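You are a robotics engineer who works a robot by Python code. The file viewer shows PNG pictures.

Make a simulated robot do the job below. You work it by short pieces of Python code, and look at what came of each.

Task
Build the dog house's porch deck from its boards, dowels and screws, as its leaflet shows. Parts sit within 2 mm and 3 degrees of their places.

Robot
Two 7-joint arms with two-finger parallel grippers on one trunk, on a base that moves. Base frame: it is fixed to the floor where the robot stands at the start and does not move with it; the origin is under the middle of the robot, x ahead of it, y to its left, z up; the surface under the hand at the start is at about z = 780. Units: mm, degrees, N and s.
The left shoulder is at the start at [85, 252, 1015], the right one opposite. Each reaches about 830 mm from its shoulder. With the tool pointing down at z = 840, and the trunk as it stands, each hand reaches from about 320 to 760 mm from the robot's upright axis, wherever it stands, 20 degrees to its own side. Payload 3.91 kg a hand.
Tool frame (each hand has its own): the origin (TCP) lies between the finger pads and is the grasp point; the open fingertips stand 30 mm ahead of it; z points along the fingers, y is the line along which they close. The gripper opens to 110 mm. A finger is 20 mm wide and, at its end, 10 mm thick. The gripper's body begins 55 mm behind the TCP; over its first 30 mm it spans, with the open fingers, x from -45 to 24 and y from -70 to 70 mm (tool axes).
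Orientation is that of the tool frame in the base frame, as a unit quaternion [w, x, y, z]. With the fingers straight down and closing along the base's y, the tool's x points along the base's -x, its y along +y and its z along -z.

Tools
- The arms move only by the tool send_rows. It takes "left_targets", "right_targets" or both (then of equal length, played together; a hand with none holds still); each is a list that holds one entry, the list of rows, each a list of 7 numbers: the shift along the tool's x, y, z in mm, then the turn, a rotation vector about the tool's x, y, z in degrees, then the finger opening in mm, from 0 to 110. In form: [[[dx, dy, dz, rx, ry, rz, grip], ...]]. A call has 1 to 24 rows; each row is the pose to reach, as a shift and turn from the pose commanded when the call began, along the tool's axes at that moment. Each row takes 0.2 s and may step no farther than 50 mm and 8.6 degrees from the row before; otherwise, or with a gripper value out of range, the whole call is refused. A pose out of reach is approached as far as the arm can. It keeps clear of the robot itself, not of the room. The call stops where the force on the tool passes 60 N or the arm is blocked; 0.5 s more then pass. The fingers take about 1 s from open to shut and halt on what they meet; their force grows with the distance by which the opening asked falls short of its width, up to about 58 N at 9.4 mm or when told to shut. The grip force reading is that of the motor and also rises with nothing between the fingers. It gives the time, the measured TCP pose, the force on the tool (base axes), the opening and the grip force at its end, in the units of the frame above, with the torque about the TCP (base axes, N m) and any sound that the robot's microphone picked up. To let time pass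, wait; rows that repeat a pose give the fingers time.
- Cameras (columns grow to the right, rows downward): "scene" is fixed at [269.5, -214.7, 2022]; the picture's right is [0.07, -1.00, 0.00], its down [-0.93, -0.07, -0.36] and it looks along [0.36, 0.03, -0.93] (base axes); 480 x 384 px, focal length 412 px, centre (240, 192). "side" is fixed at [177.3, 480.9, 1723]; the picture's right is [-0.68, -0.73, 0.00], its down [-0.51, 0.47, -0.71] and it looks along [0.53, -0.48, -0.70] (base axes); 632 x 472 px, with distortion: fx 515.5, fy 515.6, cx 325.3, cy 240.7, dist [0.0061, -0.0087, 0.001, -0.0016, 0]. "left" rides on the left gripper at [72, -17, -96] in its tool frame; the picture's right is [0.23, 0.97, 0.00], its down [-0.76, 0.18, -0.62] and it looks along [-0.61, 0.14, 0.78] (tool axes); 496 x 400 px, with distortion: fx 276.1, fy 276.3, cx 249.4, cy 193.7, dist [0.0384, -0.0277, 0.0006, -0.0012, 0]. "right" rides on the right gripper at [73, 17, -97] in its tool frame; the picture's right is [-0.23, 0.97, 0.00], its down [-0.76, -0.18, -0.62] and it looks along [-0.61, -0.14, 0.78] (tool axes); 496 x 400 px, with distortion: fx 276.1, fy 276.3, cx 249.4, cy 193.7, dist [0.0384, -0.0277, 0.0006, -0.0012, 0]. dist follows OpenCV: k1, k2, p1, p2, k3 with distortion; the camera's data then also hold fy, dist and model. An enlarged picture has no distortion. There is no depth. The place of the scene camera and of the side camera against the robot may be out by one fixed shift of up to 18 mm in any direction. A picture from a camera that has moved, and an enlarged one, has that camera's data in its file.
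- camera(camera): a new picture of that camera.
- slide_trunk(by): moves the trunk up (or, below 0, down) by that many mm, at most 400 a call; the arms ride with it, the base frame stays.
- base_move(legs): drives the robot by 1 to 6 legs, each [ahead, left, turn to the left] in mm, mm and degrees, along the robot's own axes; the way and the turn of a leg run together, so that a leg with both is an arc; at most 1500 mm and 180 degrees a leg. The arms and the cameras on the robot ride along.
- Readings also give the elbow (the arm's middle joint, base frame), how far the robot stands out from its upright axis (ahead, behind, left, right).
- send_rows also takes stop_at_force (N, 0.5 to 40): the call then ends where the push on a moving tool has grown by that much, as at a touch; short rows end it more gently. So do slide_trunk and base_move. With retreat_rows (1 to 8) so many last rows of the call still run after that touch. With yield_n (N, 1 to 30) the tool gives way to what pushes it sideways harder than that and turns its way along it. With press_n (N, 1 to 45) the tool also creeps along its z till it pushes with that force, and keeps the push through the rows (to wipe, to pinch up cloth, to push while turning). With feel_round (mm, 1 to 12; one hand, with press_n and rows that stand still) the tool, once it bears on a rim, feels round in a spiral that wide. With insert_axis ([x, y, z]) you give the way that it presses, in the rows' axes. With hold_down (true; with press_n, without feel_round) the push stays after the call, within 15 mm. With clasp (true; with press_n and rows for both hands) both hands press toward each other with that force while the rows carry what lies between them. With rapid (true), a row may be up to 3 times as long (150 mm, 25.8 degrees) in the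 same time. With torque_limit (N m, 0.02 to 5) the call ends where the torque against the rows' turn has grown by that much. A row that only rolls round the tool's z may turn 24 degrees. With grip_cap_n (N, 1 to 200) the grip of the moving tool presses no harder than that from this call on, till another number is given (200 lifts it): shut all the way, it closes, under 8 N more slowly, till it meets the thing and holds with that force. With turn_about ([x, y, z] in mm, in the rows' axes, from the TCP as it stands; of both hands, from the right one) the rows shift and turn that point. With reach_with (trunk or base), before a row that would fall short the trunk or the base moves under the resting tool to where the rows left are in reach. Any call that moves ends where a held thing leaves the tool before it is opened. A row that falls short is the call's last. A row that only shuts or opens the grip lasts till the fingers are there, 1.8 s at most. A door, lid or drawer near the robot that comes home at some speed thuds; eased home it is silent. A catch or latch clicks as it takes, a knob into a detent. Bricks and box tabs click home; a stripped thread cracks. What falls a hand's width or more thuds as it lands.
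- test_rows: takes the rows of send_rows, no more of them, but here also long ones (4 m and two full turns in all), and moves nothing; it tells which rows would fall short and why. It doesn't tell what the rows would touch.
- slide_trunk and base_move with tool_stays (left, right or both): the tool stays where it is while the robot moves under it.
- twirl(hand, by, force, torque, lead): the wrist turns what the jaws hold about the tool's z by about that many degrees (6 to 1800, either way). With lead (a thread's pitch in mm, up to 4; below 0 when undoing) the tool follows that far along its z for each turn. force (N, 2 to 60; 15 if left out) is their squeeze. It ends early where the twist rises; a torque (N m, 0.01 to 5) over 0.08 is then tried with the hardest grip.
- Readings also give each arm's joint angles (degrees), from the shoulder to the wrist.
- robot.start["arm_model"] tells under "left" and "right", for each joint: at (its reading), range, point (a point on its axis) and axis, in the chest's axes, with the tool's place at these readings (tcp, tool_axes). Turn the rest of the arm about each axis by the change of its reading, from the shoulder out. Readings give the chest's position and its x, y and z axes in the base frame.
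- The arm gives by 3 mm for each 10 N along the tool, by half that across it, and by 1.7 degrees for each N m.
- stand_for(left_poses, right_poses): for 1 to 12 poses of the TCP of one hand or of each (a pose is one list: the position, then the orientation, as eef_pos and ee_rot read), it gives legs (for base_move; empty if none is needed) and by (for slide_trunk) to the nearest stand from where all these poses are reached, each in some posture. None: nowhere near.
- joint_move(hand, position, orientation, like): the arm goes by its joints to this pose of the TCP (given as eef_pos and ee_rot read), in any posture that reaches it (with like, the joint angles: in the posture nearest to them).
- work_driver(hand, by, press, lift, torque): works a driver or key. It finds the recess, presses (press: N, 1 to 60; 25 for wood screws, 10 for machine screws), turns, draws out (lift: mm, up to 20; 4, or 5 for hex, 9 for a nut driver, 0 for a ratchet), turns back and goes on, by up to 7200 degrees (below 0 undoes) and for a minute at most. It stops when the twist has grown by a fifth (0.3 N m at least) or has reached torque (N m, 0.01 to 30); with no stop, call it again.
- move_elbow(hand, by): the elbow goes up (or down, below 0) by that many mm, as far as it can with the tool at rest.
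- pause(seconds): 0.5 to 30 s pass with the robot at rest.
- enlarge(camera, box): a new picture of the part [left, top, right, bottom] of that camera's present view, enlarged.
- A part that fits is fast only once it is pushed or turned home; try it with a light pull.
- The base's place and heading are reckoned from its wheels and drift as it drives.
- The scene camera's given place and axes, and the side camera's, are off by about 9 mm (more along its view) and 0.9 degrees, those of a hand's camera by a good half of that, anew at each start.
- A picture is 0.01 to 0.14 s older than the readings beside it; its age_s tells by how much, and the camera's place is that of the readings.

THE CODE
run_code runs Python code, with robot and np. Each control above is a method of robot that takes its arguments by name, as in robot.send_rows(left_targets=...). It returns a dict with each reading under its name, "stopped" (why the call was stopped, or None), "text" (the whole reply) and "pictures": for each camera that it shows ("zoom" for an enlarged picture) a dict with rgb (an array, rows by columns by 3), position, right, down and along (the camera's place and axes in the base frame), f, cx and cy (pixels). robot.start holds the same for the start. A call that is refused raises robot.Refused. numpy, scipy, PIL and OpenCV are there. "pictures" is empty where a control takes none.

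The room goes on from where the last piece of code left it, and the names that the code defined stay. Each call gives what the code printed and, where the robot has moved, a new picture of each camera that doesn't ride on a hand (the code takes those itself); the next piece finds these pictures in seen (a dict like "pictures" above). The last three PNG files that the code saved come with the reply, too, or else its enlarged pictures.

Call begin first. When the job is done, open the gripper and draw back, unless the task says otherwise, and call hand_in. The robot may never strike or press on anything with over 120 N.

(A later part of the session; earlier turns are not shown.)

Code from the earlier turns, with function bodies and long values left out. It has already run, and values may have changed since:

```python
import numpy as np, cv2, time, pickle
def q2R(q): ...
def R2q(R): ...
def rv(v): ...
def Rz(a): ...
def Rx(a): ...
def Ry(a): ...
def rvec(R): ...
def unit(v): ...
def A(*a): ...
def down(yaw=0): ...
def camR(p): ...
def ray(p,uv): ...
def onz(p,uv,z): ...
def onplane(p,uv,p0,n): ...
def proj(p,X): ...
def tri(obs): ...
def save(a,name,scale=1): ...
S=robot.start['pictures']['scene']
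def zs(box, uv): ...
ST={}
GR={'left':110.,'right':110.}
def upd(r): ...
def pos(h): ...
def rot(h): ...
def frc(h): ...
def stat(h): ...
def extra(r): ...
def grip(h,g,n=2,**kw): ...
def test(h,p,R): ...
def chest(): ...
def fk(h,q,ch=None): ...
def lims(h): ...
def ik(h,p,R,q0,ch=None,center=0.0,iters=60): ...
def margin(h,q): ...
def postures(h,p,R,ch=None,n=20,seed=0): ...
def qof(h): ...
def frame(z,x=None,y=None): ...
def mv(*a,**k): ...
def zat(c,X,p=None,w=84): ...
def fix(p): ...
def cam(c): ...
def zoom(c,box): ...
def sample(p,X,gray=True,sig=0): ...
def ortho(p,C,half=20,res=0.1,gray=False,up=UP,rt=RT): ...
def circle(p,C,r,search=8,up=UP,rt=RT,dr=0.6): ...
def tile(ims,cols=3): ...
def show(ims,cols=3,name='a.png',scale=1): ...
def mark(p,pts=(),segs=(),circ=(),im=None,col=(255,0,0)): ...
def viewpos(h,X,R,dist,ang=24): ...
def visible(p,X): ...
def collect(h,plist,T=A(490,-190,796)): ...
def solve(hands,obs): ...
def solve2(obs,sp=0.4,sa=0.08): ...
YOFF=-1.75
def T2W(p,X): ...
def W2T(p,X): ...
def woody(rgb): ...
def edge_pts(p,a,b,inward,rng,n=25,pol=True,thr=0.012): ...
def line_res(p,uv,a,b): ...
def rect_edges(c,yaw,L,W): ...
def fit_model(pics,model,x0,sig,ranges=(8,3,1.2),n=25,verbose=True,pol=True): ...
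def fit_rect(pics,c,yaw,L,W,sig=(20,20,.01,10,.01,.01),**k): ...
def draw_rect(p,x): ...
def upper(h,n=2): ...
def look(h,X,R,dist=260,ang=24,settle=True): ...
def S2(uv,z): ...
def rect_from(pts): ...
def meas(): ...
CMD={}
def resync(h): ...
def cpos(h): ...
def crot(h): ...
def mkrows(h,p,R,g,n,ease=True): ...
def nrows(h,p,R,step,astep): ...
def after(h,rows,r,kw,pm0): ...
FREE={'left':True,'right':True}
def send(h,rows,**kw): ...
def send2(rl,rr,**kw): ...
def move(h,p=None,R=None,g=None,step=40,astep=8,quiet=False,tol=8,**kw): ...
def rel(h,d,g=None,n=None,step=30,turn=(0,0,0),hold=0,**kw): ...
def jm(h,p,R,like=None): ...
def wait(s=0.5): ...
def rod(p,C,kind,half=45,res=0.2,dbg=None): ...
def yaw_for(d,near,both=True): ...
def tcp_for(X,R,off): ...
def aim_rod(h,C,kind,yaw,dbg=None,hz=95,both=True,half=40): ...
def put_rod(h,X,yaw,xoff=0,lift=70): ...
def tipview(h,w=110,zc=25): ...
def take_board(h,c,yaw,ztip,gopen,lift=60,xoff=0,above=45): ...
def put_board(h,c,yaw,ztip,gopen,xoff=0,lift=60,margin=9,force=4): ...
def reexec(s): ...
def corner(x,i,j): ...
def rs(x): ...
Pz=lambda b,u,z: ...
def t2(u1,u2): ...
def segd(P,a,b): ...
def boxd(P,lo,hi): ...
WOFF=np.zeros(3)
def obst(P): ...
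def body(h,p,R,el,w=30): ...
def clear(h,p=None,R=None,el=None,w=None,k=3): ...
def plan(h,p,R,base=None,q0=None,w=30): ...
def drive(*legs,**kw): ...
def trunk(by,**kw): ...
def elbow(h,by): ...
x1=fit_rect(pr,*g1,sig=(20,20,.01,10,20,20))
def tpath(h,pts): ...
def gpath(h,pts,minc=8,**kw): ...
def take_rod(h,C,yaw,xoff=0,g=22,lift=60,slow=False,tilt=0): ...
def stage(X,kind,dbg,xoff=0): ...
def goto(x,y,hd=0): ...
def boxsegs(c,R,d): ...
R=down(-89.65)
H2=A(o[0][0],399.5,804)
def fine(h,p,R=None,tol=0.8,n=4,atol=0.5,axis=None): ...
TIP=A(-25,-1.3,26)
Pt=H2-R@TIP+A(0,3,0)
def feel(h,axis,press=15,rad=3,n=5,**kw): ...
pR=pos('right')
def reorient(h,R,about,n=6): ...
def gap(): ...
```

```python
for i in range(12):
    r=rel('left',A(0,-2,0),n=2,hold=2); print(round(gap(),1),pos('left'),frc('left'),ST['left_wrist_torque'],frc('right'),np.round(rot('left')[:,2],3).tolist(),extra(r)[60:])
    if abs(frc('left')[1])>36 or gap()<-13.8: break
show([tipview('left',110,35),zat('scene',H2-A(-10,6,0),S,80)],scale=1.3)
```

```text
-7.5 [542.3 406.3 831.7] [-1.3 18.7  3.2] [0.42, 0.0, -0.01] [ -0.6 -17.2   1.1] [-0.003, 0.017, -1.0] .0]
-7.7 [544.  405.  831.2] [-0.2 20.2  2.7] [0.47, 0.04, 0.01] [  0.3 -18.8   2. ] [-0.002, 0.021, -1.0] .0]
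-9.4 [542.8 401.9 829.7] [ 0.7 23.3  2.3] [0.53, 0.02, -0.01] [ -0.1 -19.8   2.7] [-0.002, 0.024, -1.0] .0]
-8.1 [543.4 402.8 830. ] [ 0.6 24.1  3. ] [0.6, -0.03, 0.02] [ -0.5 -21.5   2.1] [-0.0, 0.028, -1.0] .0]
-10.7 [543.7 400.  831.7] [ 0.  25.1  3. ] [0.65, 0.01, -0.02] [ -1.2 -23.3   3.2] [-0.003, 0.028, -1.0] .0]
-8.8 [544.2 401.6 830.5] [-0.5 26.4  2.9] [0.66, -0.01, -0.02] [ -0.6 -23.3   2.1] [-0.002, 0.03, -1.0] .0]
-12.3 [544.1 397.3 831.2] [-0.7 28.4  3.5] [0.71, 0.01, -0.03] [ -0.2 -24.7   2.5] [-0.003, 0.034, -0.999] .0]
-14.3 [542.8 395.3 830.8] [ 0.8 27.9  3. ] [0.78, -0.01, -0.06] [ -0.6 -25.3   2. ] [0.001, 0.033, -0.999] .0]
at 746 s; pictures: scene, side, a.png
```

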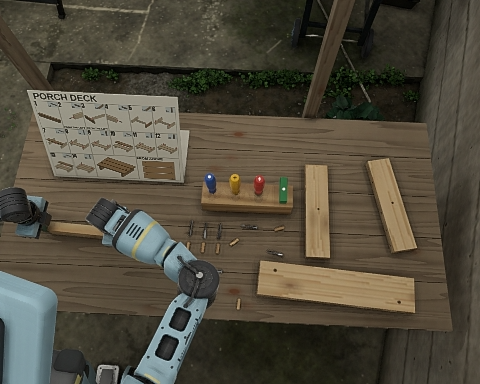

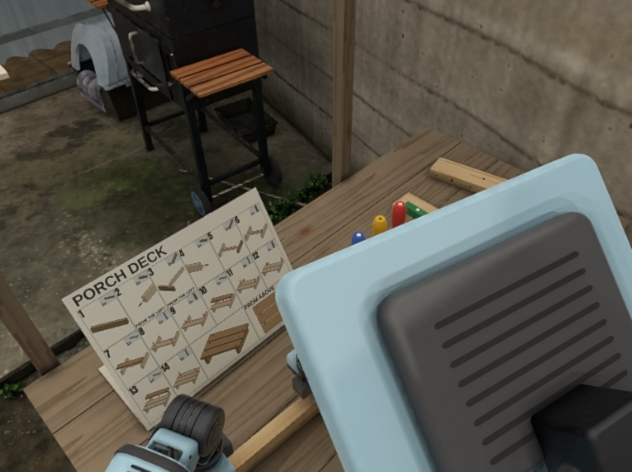

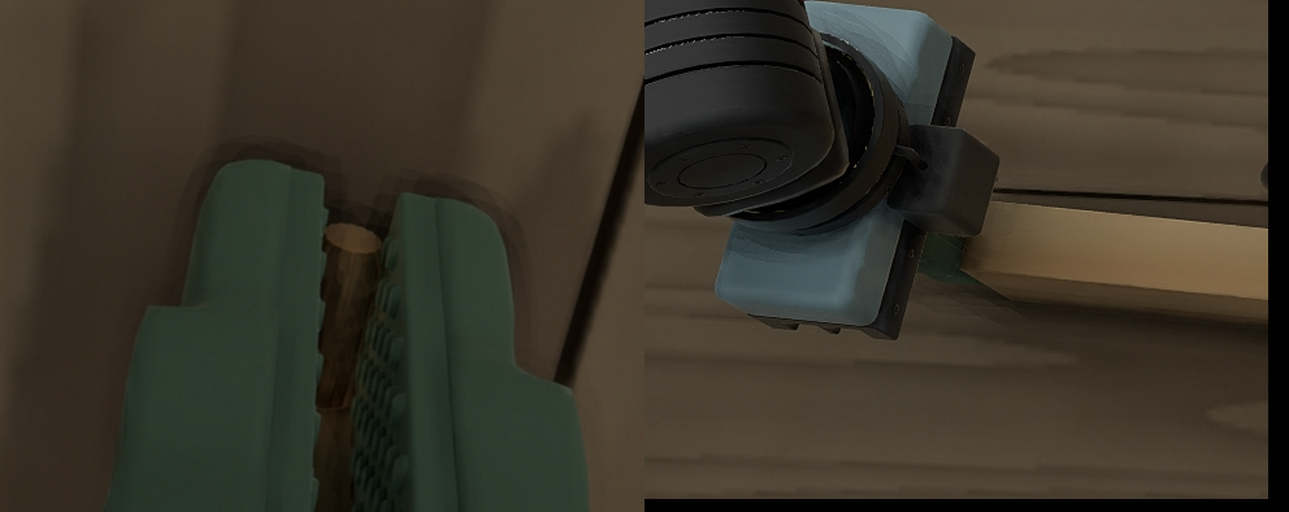

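```python
def unload(h,axis,tol=3,k=0.55,n=8):
    axis=unit(axis)
    for i in range(n):
        f=frc(h)@axis
        if abs(f)<tol: break
        rel(h,axis*np.clip(f*k,-8,8),n=2,hold=1)
    print('unloaded',frc(h))
unload('left',A(0,1,0)); grip('left',30,2); stat('right')
rel('left',A(0,8,0),n=2); mv('left',A(541,430,900),down(-90),step=20)
look('left',A(541,400,810),down(-90)@Ry(8),200,ang=16); z1=zat('left',A(541,400,810),None,110)
look('left',A(541,400,810),Ry(-20)@down(-20),220,ang=20); z2=zat('left',A(541,400,810),None,110)
show([z1,z2],scale=1.5)
```

```text
unloaded [ 0.2  0.  -1.8]
right p [543.2 166.5 814.4] z [0.0, -0.006, -1.0] y [-1.0, -0.011, 0.0] F [-0.6  1.   1. ] T [-0.13, -0.04, 0.0] w 27.8 g 57.7 q [96.2, 19.2, -83.6, 86.6, 70.5, -88.6, -24.2] elb [394.9, -102.8, 1022.2]
at 757 s; pictures: scene, side, a.png
```

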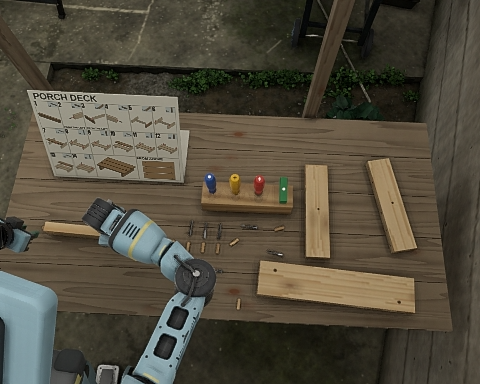

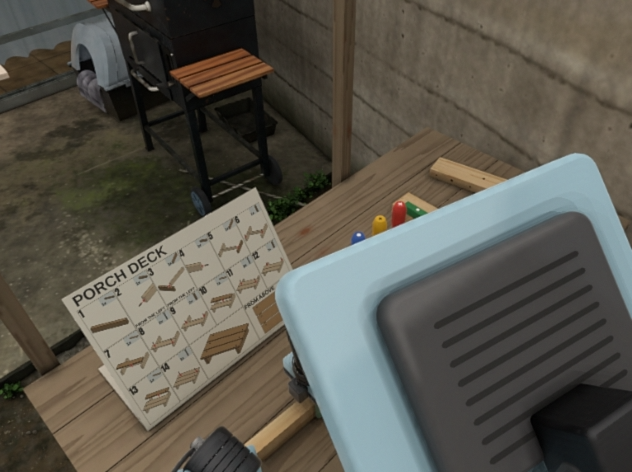

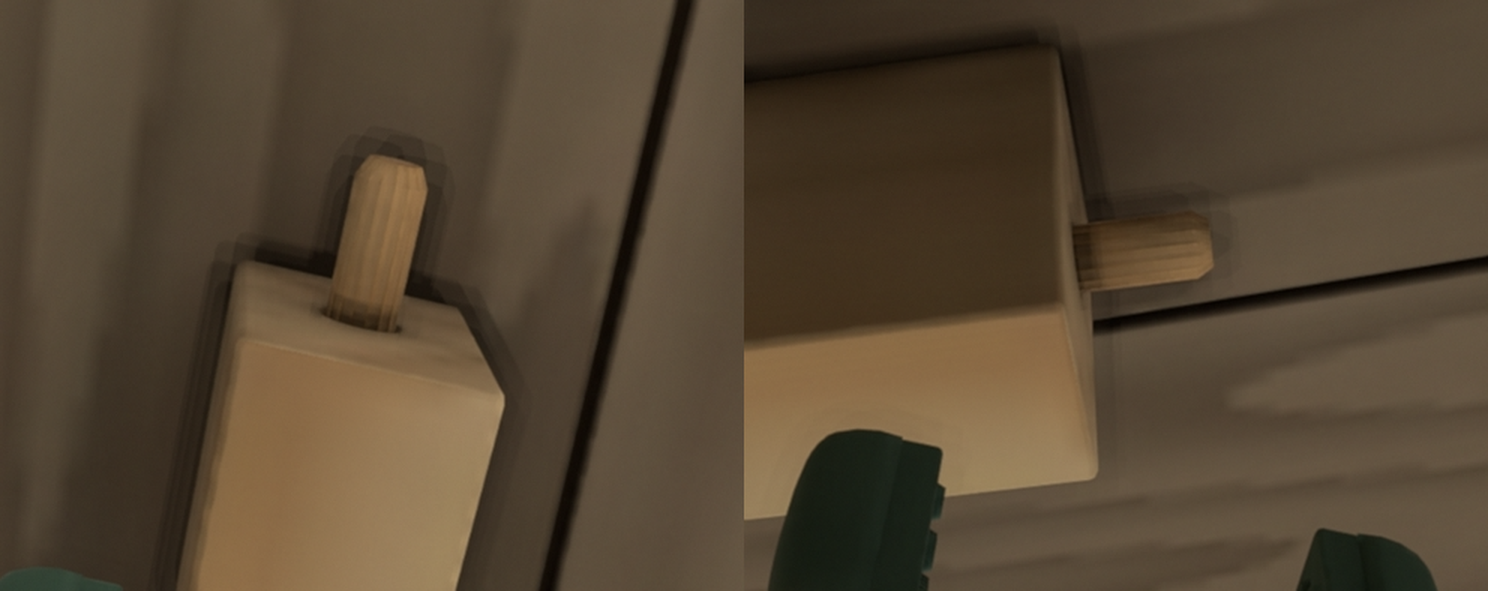

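```python
def grid(o,half,res,step=5):
    o=np.clip(o,0,255).astype(np.uint8).copy(); hx,hy=(half,half) if np.isscalar(half) else half
    for k in np.arange(-200,201,step):
        if abs(k)<=hx:
            u=int(round((k+hx)/res)); cv2.line(o,(u,0),(u,12 if k else 25),(0,255,255),1); cv2.putText(o,str(int(k)),(u-8,24),0,0.35,(0,255,255),1)
            for j in np.arange(-200,201,step):
                if abs(j)<=hy: cv2.circle(o,(u,int(round((hy-j)/res))),1,(0,255,255),-1)
        if abs(k)<=hy:
            v=int(round((hy-k)/res)); cv2.putText(o,str(int(k)),(2,v+4),0,0.35,(0,255,255),1)
    return o
o1=ortho(z1,A(540,405,804),25,0.08,up=A(1,0,0),rt=A(0,-1,0)); o2=ortho(z2,A(540,405,804),25,0.08,up=A(0,0,1),rt=A(0,-1,0))
show([grid(o1*1.5,25,0.08),grid(o2*1.5,25,0.08)])
```

```text
at 757 s; pictures: a.png
```

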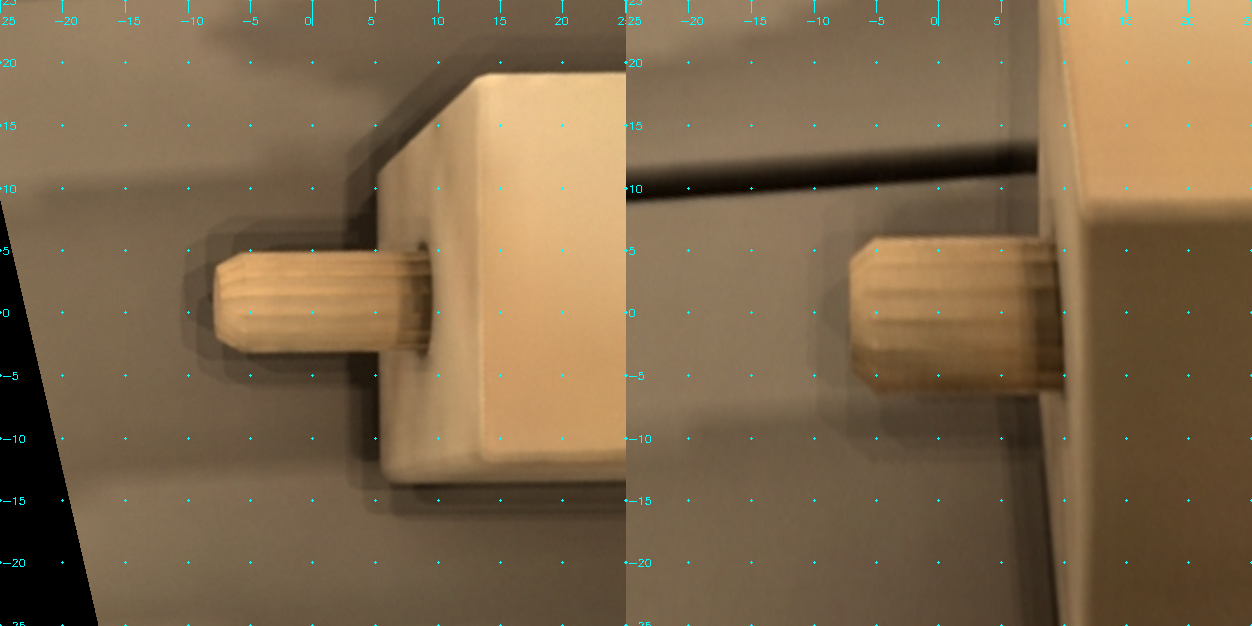

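```python
R=down(-89.65); FREE['left']=True
Pp=tcp_for(A(540.8,412.4+4,804),R,[-10,0,9]); mv('left',Pp+A(0,6,70),R,g=0); mv('left',Pp,R,step=15); fine('left',Pp,R,axis=A(0,1,0)); FREE['left']=False
g0=zoom('right',[170,60,330,190])
def gap2(): return (pos('left')+rot('left')@A(-10,0,9))[1]-((pos('right')+rot('right')@A(0,0,11))[1]-166.5+396)
r=rel('left',A(0,-8,0),n=8,stop_at_force=3); print('touch',gap2())
for i in range(16):
    r=rel('left',A(0,-4 if frc('left')[1]<20 else -2.5,0),n=2,hold=2); print(round(gap2(),1),pos('left'),frc('left'),ST['left_wrist_torque'],frc('right'),np.round(rot('left')[:,2],3).tolist(),extra(r)[60:])
    if abs(frc('left')[1])>46 or gap2()<9: break
unload('left',A(0,1,0)); g1=zoom('right',[170,60,330,190])
rel('left',A(0,8,0),n=2); FREE['left']=True; mv('left',A(541,430,900),down(-90),step=20,g=40)
look('left',A(541,400,810),down(-90)@Ry(8),200,ang=14); z1=zat('left',A(541,400,810),None,110)
o1=ortho(z1,A(540,400,804),25,0.08,up=A(1,0,0),rt=A(0,-1,0))
show([g0,g1,grid(o1*1.5,25,0.08)])
```

```text
touch 15.211634705193944
15.9 [544.7 420.2 812.7] [0.5 5.5 2.4] [0.03, 0.0, 0.03] [ 0.8 -2.4  0. ] [0.0, -0.003, -1.0] .0]
15.2 [544.7 416.8 813.3] [-0.1 11.3  1.8] [0.09, -0.02, -0.02] [-0.9 -8.4  0.4] [-0.0, 0.003, -1.0] .0]
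15.1 [543.7 415.5 814.5] [ 0.  18.5  3.2] [0.13, 0.01, -0.01] [ -0.6 -15.1   1.8] [0.001, 0.007, -1.0] .0]
14.4 [543.9 412.7 813.9] [ 0.6 20.7  2.7] [0.15, 0.0, -0.02] [ -1.  -18.7   1.4] [0.003, 0.009, -1.0] .0]
15.2 [544.7 412.  813.3] [ 3.4 24.3  2.9] [0.18, 0.01, 0.0] [ -0.6 -20.7   2.8] [0.003, 0.014, -1.0] .0]
15.0 [543.9 410.8 813.2] [ 2.  26.4  2.8] [0.19, -0.03, 0.04] [ -1.2 -23.6   3. ] [0.001, 0.018, -1.0] .0]
15.1 [543.7 410.1 814. ] [-0.7 28.8  3.7] [0.28, 0.01, 0.0] [ -1.2 -27.2   3.4] [-0.002, 0.018, -1.0] .0]
12.7 [543.6 407.2 813.1] [ 2.1 31.5  3. ] [0.31, -0.03, 0.0] [ -2.1 -27.8   2.1] [0.001, 0.021, -1.0] .0]
11.6 [543.8 405.4 813.9] [ 1.  32.2  3.9] [0.29, -0.04, -0.03] [ -2.1 -28.6   4. ] [0.001, 0.021, -1.0] .0]
12.6 [543.6 404.9 814.1] [ 2.  37.5  5.4] [0.27, -0.02, 0.0] [ -1.  -32.3   3.8] [-0.0, 0.025, -1.0] .0]
11.8 [544.3 403.5 813.8] [-0.4 37.8  3.6] [0.29, -0.01, -0.03] [ -1.5 -33.7   4.6] [0.001, 0.027, -1.0] .0]
12.0 [544.  402.4 813.6] [ 0.9 41.4  7.2] [0.34, 0.03, -0.05] [ -2.2 -36.8   4.8] [-0.0, 0.025, -1.0] .0]
11.0 [543.6 400.4 813.1] [ 1.1 43.6  5.1] [0.35, 0.0, -0.03] [ -1.3 -39.8   5. ] [0.001, 0.033, -0.999] .0]
12.9 [543.2 400.4 814.3] [ 1.3 46.8  6.2] [0.36, -0.02, -0.01] [ -2.2 -42.1   4.6] [0.001, 0.035, -0.999] .0]
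unloaded [0.5 2.6 0. ]
at 784 s; pictures: scene, side, a.png
```

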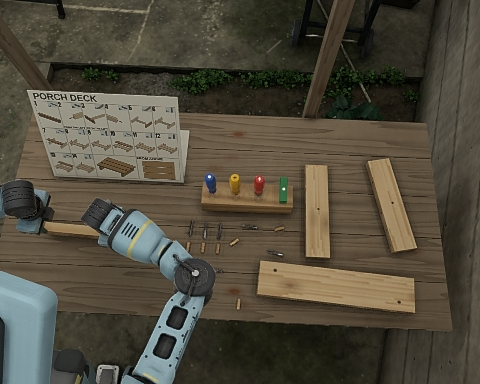

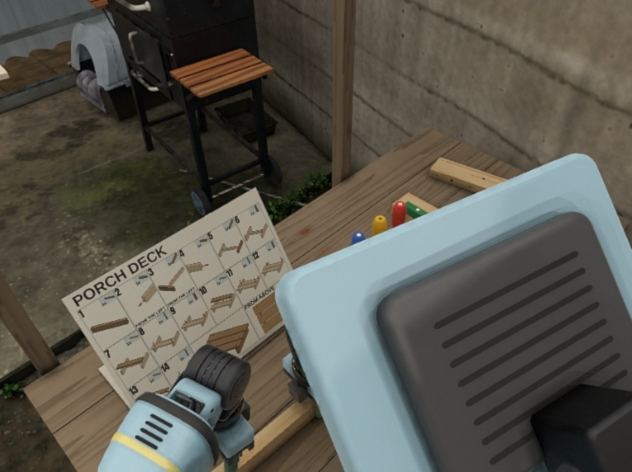

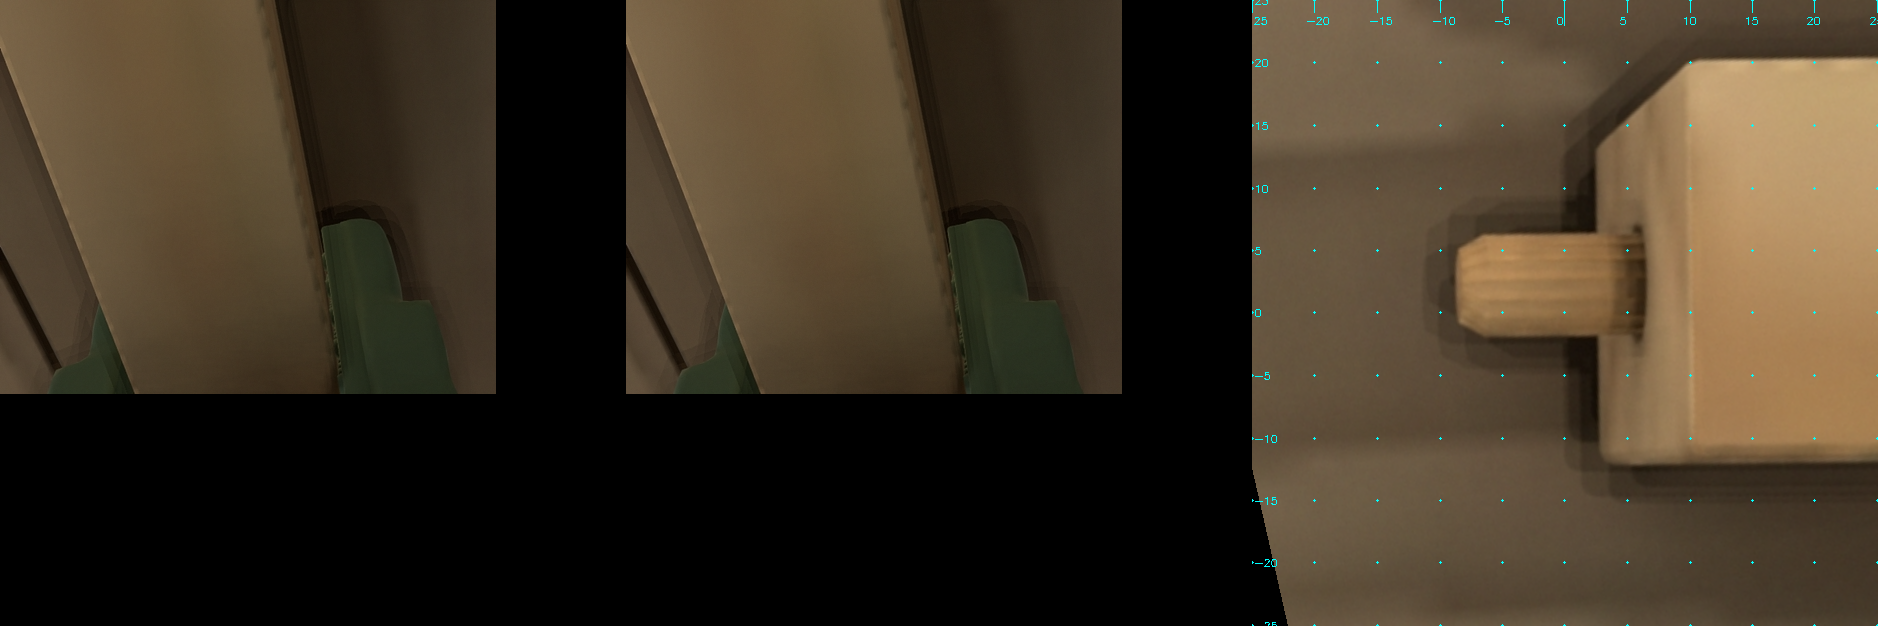

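```python
grip('right',50,2); FREE['right']=True; rel('right',A(0,0,90),step=20)
def park():
    bx,by,_=ST['robot x, y, heading']
    if pos('left')[2]<950: rel('left',A(0,0,960-pos('left')[2]),step=25)
    if pos('right')[2]<950: rel('right',A(0,0,960-pos('right')[2]),step=25)
    mv('left',A(bx+400,by+330,1020),down(-30)); mv('right',A(bx+400,by-360,1030),down(10))
WOFF[:]=(-8,5,0)
park(); goto(27,-50); goto(190,-50)
look('right',A(690,-425,808),down(3)@Ry(8),340); print(clear('right'))
pr=upper('right')+upper('right',1)
x1n=fit_rect(pr,x1[:3]+WOFF,x1[3],300,70.5,sig=(20,20,.01,10,5,5),ranges=(15,6,3,1.2)); print(x1n-x1)
z=zat('right',x1n[:3],None,100); o=circle(z,x1n[:3]+A(0,-3,0),4.1,6); print(o, Rz(-x1n[3])@(o[0]-x1n[:3]))
show([draw_rect(p,x1n) for p in pr]+[mark(z,circ=[o[:2]])],2,scale=1.3)
```

```text
base [26.9, -54.8, -0.1] stopped None 
base [187.0, -49.3, -0.1] stopped None 
[(111, 'T', 'hand'), (131, 'red', 'hand'), (166, 'rack', 'hand')]
fit [ 692.9  -419.66  808.      3.68  300.31   70.65] n [45, 52, 25, 0] med 0.04
[ 4.23  7.12  0.    0.74 -0.39  0.08]
(array([ 693.27, -422.53,  808.  ]), np.float64(3.9405270395496683), 0.0361172078657289, np.float64(1.0)) [ 0.19 -2.88  0.  ]
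at 800 s; pictures: scene, side, a.png
```

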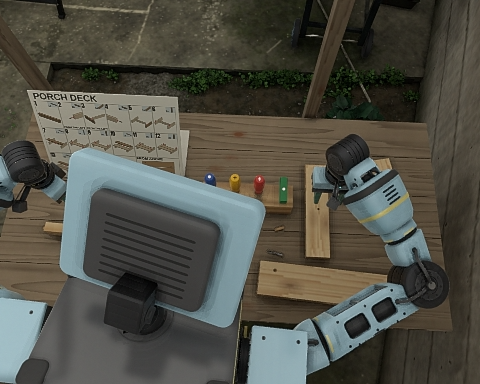

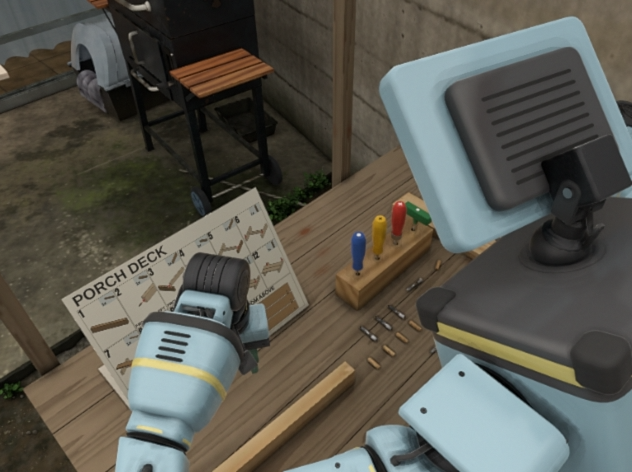

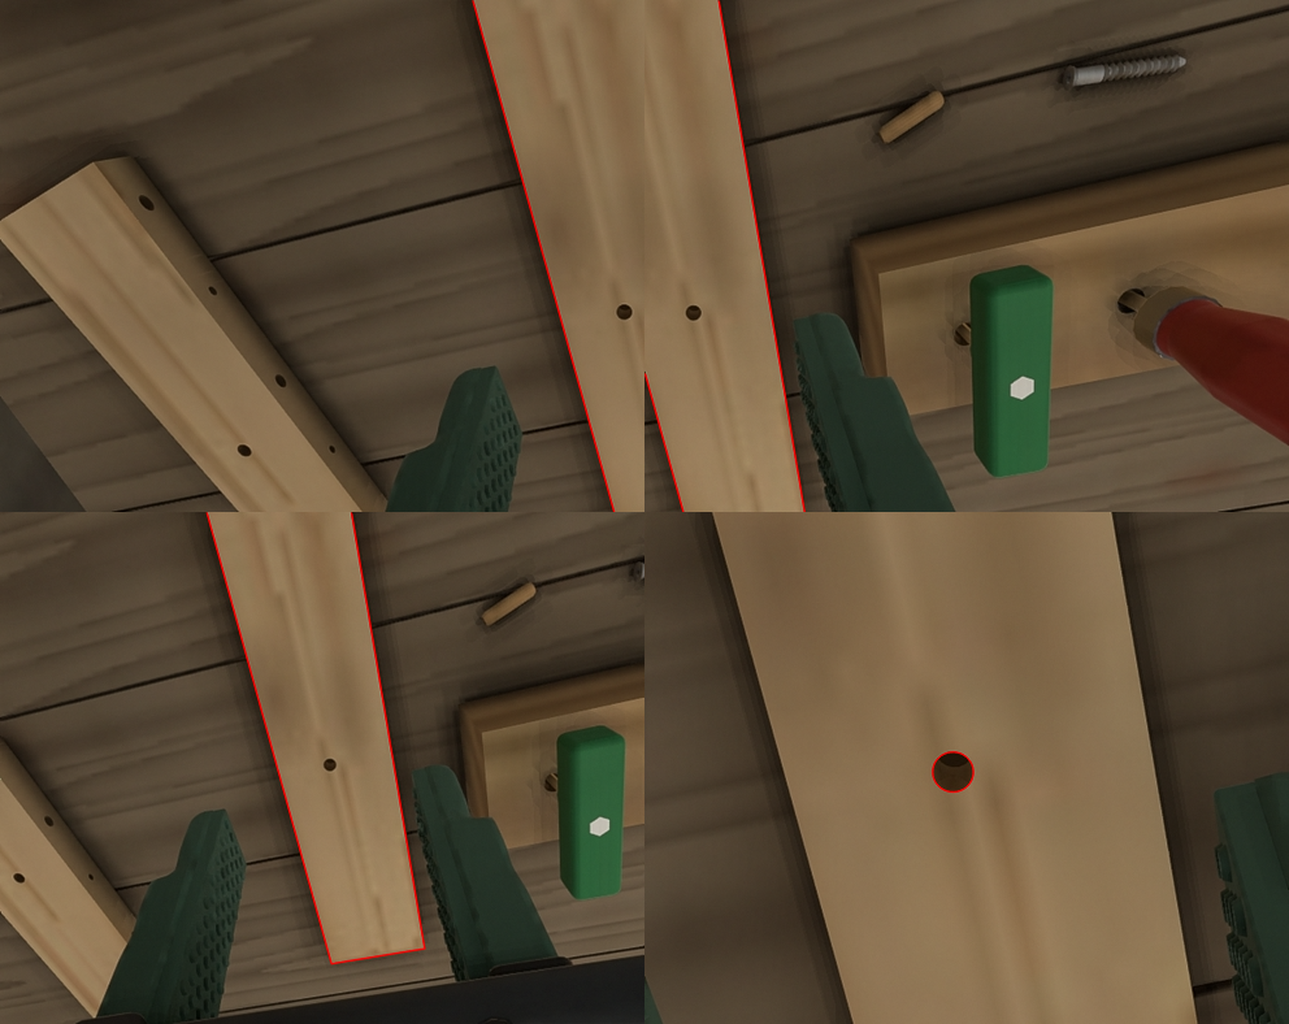

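```python
WOFF[:]=(4,7,0)
def check_take(h,x,ztip,gopen,xoff,lift=70,flip=0):
    R=down(x[3]+flip); Pt=tcp_for(x[:3],R,[xoff,0,0])
    gpath(h,[(Pt+A(0,0,80),R)],g=gopen); wait()
    u=upper(h,1); xx=fit_rect(u,x[:3],*x[3:],sig=(5,5,.01,3,.01,.01),ranges=(6,2.5,1.2))
    assert np.linalg.norm(xx[:2]-x[:2])<5
    n=Rz(x[3])[:,1]; c=np.array(x[:3])+n*np.dot(xx[:3]-x[:3],n)
    take_board(h,c,xx[3]+flip,ztip,gopen,lift=lift,xoff=xoff); return draw_rect(u[0],xx)
im=check_take('right',x1n,784,88,53,lift=90); print(clear('right'))
gpath('right',[(A(720,-470,1000),down(0))],step=25); gpath('right',[(A(600,-450,1020),down(0))],step=25)
goto(27,-50); goto(27,230)
ANG=60; P0=A(570,230,975); Rr=Rx(ANG)@down(0); Rl=Rx(ANG-90)@down(0)
gpath('right',[(A(520,60,1000),down(0)),(P0,Rr)],astep=6); fine('right',P0,Rr); stat('right')
c=pos('right')+rot('right')@A(85,YOFF,20); Pl=tcp_for(c,Rl,[0,0,0])
gpath('left',[(A(480,450,1060),down(0)),(Pl-Rl[:,2]*85,Rl)],g=56); wait(); stat('left')
a=cam('left'); u=upper('left',1)[0]
cb=pos('right')+rot('right')@A(53,YOFF,20)
show([im]+[mark(p,segs=boxsegs(cb,rot('right'),(300,70.6,28))) for p in(a,u)],scale=1.2)
```

```text
at [ 746.  -415.1  885.5] elb [468.9, -555.9, 1084.2] [(25, 'rack', 'hand'), (36, 'T', 'hand'), (96, 'red', 'hand')]
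fit [ 693.93 -419.74  808.      3.63  300.31   70.65] n [13, 14, 25, 0] med 0.01
gripped w 69.6 F [ 0.1 -0.3  0.2] [ 746.  -412.5  815.3]
lifted w 69.6 F [-0.5 -0.3 -2.2] T [-0.04, -0.17, 0.04]
[(46, 'T', 'hand'), (63, 'rack', 'hand'), (91, 'red', 'hand')]
at [ 719.9 -471.9  999.6] elb [438.6, -582.1, 1131.1] [(154, 'T', 'hand'), (175, 'red', 'hand'), (176, 'rack', 'hand')]
at [ 598.  -449.9 1021. ] elb [354.7, -622.5, 1138.3] [(159, 'T', 'hand'), (177, 'red', 'hand'), (189, 'rack', 'hand')]
base [36.1, -51.1, -0.0] stopped None 
base [20.0, 233.1, 0.4] stopped None 
at [571.6 231.6 975.2] elb [365.2, -147.8, 1000.1] [(155, 'blue', 'forearm'), (188, 'leaflet', 'hand'), (198, 'yellow', 'forearm')]
right p [570.1 229.6 974.2] z [-0.003, 0.867, -0.498] y [-0.001, 0.498, 0.867] F [-0.1  0.5 -2.9] T [-0.06, -0.15, -0.03] w 69.6 g 57.5 q [86.1, 27.8, -56.6, 90.0, 101.7, -59.6, 45.1] elb [358.4, -149.2, 998.6]
at [ 485.   291.5 1036.1] elb [366.9, 656.9, 1109.9] [(307, 'leaflet', 'hand'), (390, 'blue', 'hand'), (404, 'rack', 'hand')]
left p [ 484.8  291.9 1034.5] z [0.0, -0.497, -0.868] y [0.0, 0.868, -0.497] F [ 0.1 -0.3 -0.1] T [-0.01, 0.01, -0.01] w 55.8 g 0.1 q [108.8, 35.4, -70.8, 109.4, 98.0, -77.4, 72.6] elb [366.8, 657.6, 1114.1]
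at 829 s; pictures: scene, side, a.png
```

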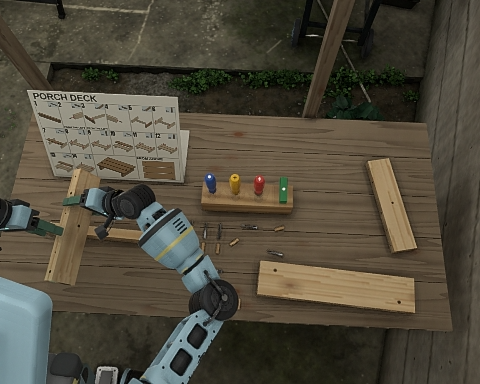

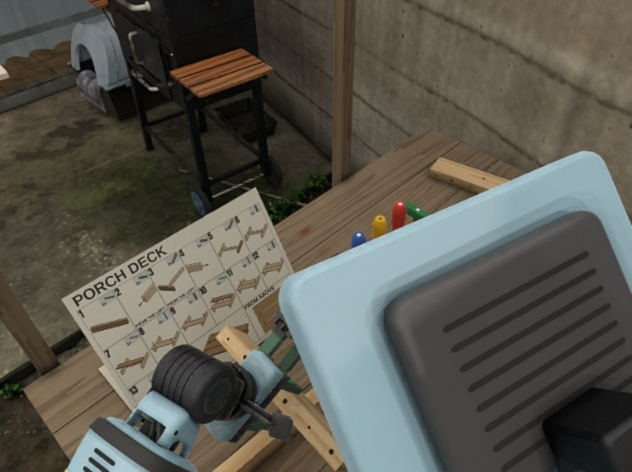

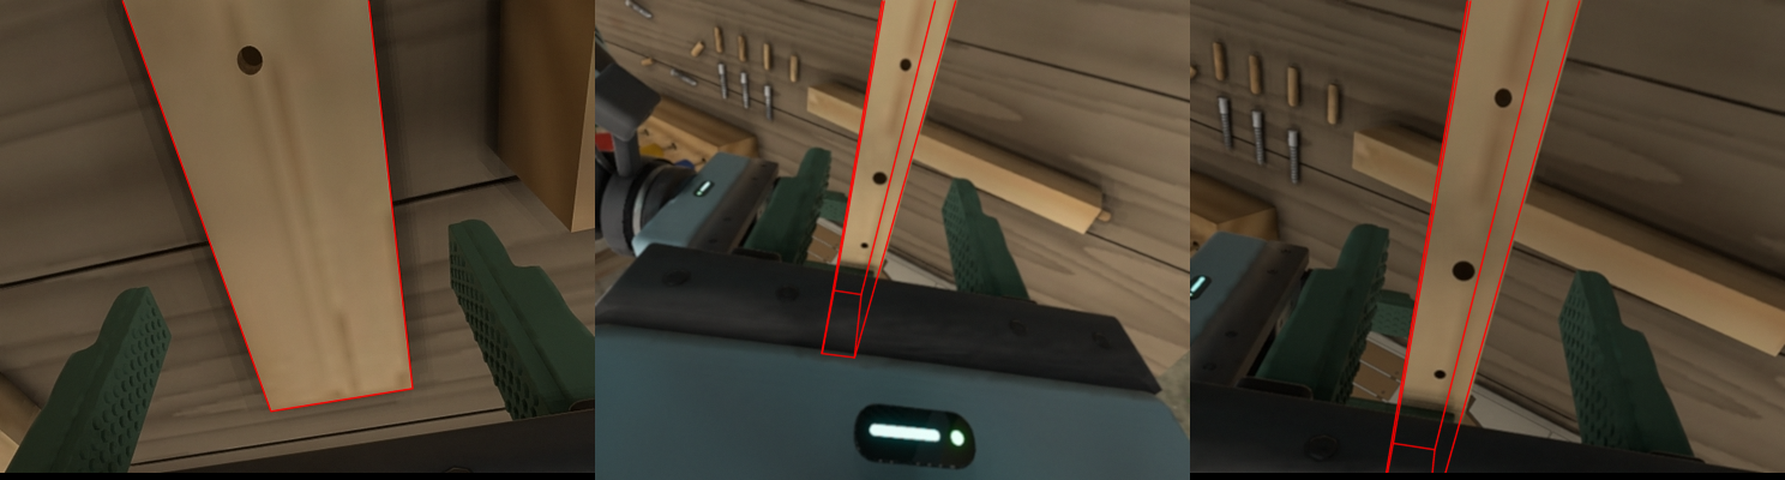

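```python
def handover(taker,giver,P,R,gopen,back):
    r=move(taker,P,R,step=6,stop_at_force=5); assert not r['bad']
    fine(taker,P,R); grip(taker,0,3); stat(taker)
    assert 24<ST[taker+'_width']<33
    grip(giver,gopen,2); rel(giver,-crot(giver)[:,2]*back,step=15)
handover('left','right',Pl,Rl,95,70)
mv('right',A(520,20,1010),Rx(30)@down(0))
mv('left',A(500,400,980),down(0),astep=5); stat('left')
mv('left',A(510,450,900),down(0)); wait()
# measure the crossbar with the right camera before setting down
look('right',A(541,300,828),down(90)@Ry(5),260); a=cam('right'); u=upper('right',1)
xb=fit_rect([a]+u,A(541,232,828),90.35,324,28,sig=(20,20,.01,5,.01,.01),ranges=(12,5,2,1))
show([draw_rect(a,xb),draw_rect(u[0],xb)],scale=1.5)
```

```text
left p [485.7 247.2 962.2] z [-0.001, -0.497, -0.868] y [0.002, 0.868, -0.497] F [-0.7 -1.   1.3] T [-0.02, -0.02, -0.06] w 27.9 g 58.8 q [103.9, 29.6, -77.0, 107.2, 89.1, -70.6, 74.3] elb [381.3, 631.2, 1079.3]
left p [499.8 400.2 979.5] z [0.0, -0.008, -1.0] y [-0.002, 1.0, -0.008] F [-0.7 -0.6 -2.9] T [-0.01, 0.07, 0.0] w 27.9 g 57.6 q [116.1, 39.0, -83.8, 107.5, 91.5, -95.4, 68.1] elb [358.3, 675.4, 1137.0]
fit [541.01 234.   828.    91.17 324.    28.  ] n [30, 30, 50, 0] med 0.06
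at 848 s; pictures: scene, side, a.png
```

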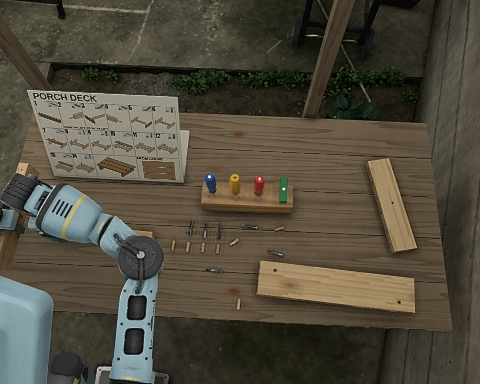

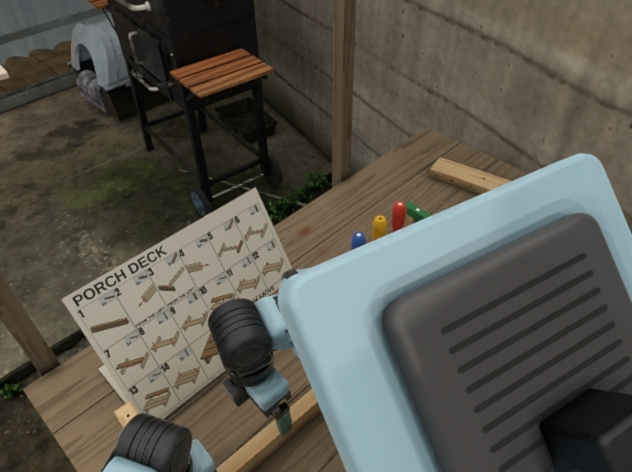

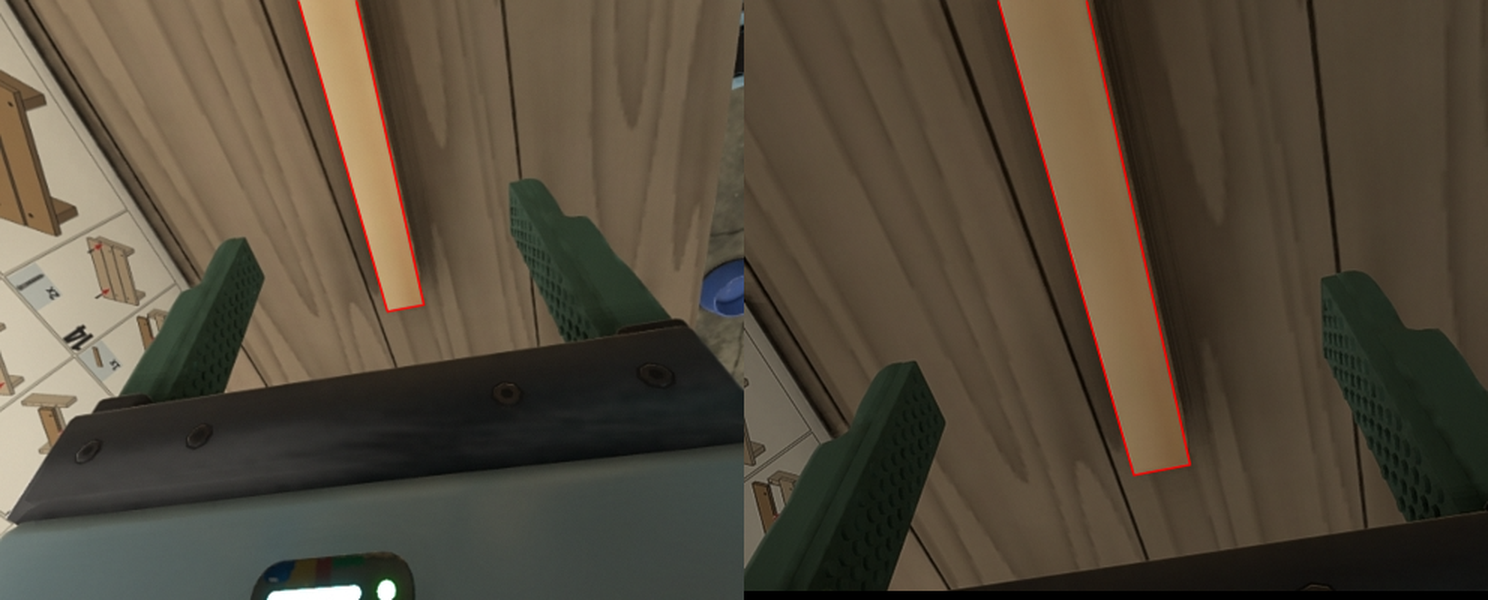

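```python
put_board('left',A(537,446,0),1.17,785.3,None,xoff=-32)
grip('left',44,2); wait(); rel('left',A(0,0,1),n=1); stat('left')
R=Rx(20)@down(91.17); look('right',A(537,432,822),R,210,ang=20); stat('right')
a=cam('right'); z=zat('right',A(537,432,820),a,120)
UZ=A(0,0,1)
o=circle(z,A(537,432,812.4),4,6,up=UZ,rt=Rz(1.17)[:,0]); print(o)
u=upper('right')
def face(x): # inner face of a standing runner: x,y,yaw
    c=A(x[0],x[1],815.3); R_=Rz(x[2]); P=lambda i,j:c+R_@A(i*150,0,j*35.3)
    return [(P(-1,1),P(1,1),-UZ),(P(-1,-1),P(1,-1),UZ),(P(1,-1),P(1,1),-R_[:,0]),(P(-1,-1),P(-1,1),R_[:,0])]
xf=fit_rect(u+[a],A(537,446,850.6),1.17,300,28,sig=(20,20,.01,5,.01,.01),ranges=(5,2,1))
show([draw_rect(a,xf),mark(z,circ=[(o[0],o[1],UZ,A(1,0,0))])]+[draw_rect(p,xf) for p in u],2,scale=1.4)
```

```text
set down True [504.4 443.8 812.8] [-0.3 -0.8 -2.3]
left p [506.2 446.1 813.4] z [0.004, 0.002, -1.0] y [-0.014, 1.0, 0.002] F [0.3 0.9 0. ] T [-0.02, -0.02, 0.0] w 43.8 g 0.1 q [99.9, 43.0, -91.9, 102.8, 74.9, -80.0, 61.7] elb [331.7, 693.5, 1062.6]
!! move right stopped: None err 25.0 5.0 | right hand out of reach, approached as far as the arm can: row 4 (row 4: the arm would meet the other arm; short by 5.0 mm and 1.0 degrees) / right joints allow a turn about the tool's z of: [20.0, -60.0]
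Traceback (most recent call last):
  File "code73", line 4, in <module>
    R=Rx(20)@down(91.17); look('right',A(537,432,822),R,210,ang=20); stat('right')
                          ~~~~^^^^^^^^^^^^^^^^^^^^^^^^^^^^^^^^^^^^^
RuntimeError: move failed
at 857 s; pictures: scene, side
```

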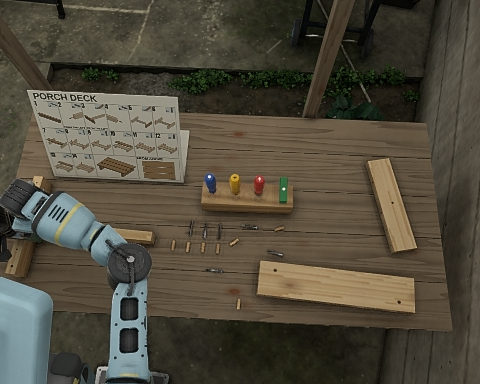

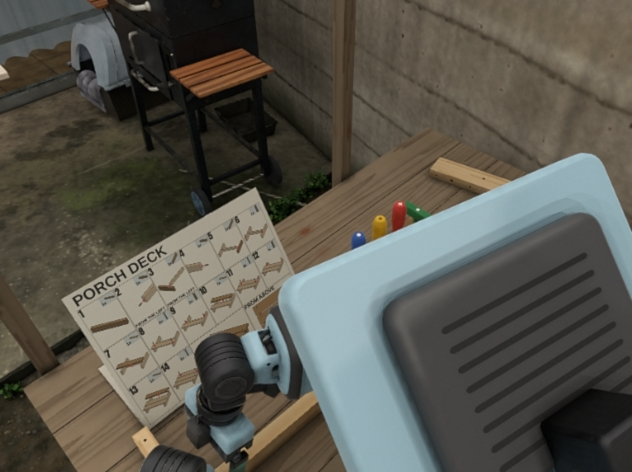

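```python
stat('right'); stat('left')
R=Rx(20)@down(91.17); rel('right',A(0,-50,20),step=20)
look('right',A(537,432,822),R,310,ang=28); stat('right')
a=cam('right'); z=zat('right',A(537,432,820),a,84)
UZ=A(0,0,1)
o=circle(z,A(537,432,812.4),4,6,up=UZ,rt=Rz(1.17)[:,0]); print(o)
u=upper('right',1)
xf=fit_rect(u+[a],A(537,446,850.6),1.17,300,28,sig=(20,20,.01,5,.01,.01),ranges=(5,2,1))
show([draw_rect(a,xf),mark(z,circ=[(o[0],o[1],UZ,A(1,0,0))])]+[draw_rect(p,xf) for p in u],3,scale=1.3)
```

```text
right p [533.8 376.5 926.3] z [-0.007, 0.259, -0.966] y [-1.0, -0.023, 0.001] F [-0.7 -6.8  2. ] T [-0.17, 0.11, 0.35] w 94.7 g 1.2 q [103.0, -6.1, -75.6, 67.0, 76.5, -84.8, -20.7] elb [407.2, 47.6, 1070.5]
left p [506.  447.8 811.2] z [0.002, -0.006, -1.0] y [-0.014, 1.0, -0.006] F [ 1.3  6.9 -1.1] T [-0.46, 0.02, -0.08] w 43.8 g 0.0 q [99.7, 43.5, -91.8, 102.7, 75.1, -79.5, 61.0] elb [330.8, 697.4, 1061.3]
right p [526.1 305.6 960.7] z [0.003, 0.345, -0.938] y [-1.0, -0.013, -0.008] F [-0.1  0.   0. ] T [-0.02, 0.02, -0.01] w 94.6 g 0.1 q [102.6, 8.9, -71.5, 86.0, 80.1, -85.4, -16.9] elb [412.6, -38.5, 1070.6]
(array([537.49, 432.01, 811.98]), np.float64(3.941458472984994), 0.046675253112779785, np.float64(0.875))
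fit [538.36 444.39 850.6    0.95 300.    28.  ] n [21, 26, 12, 46] med 0.07
at 859 s; pictures: scene, side, a.png
```

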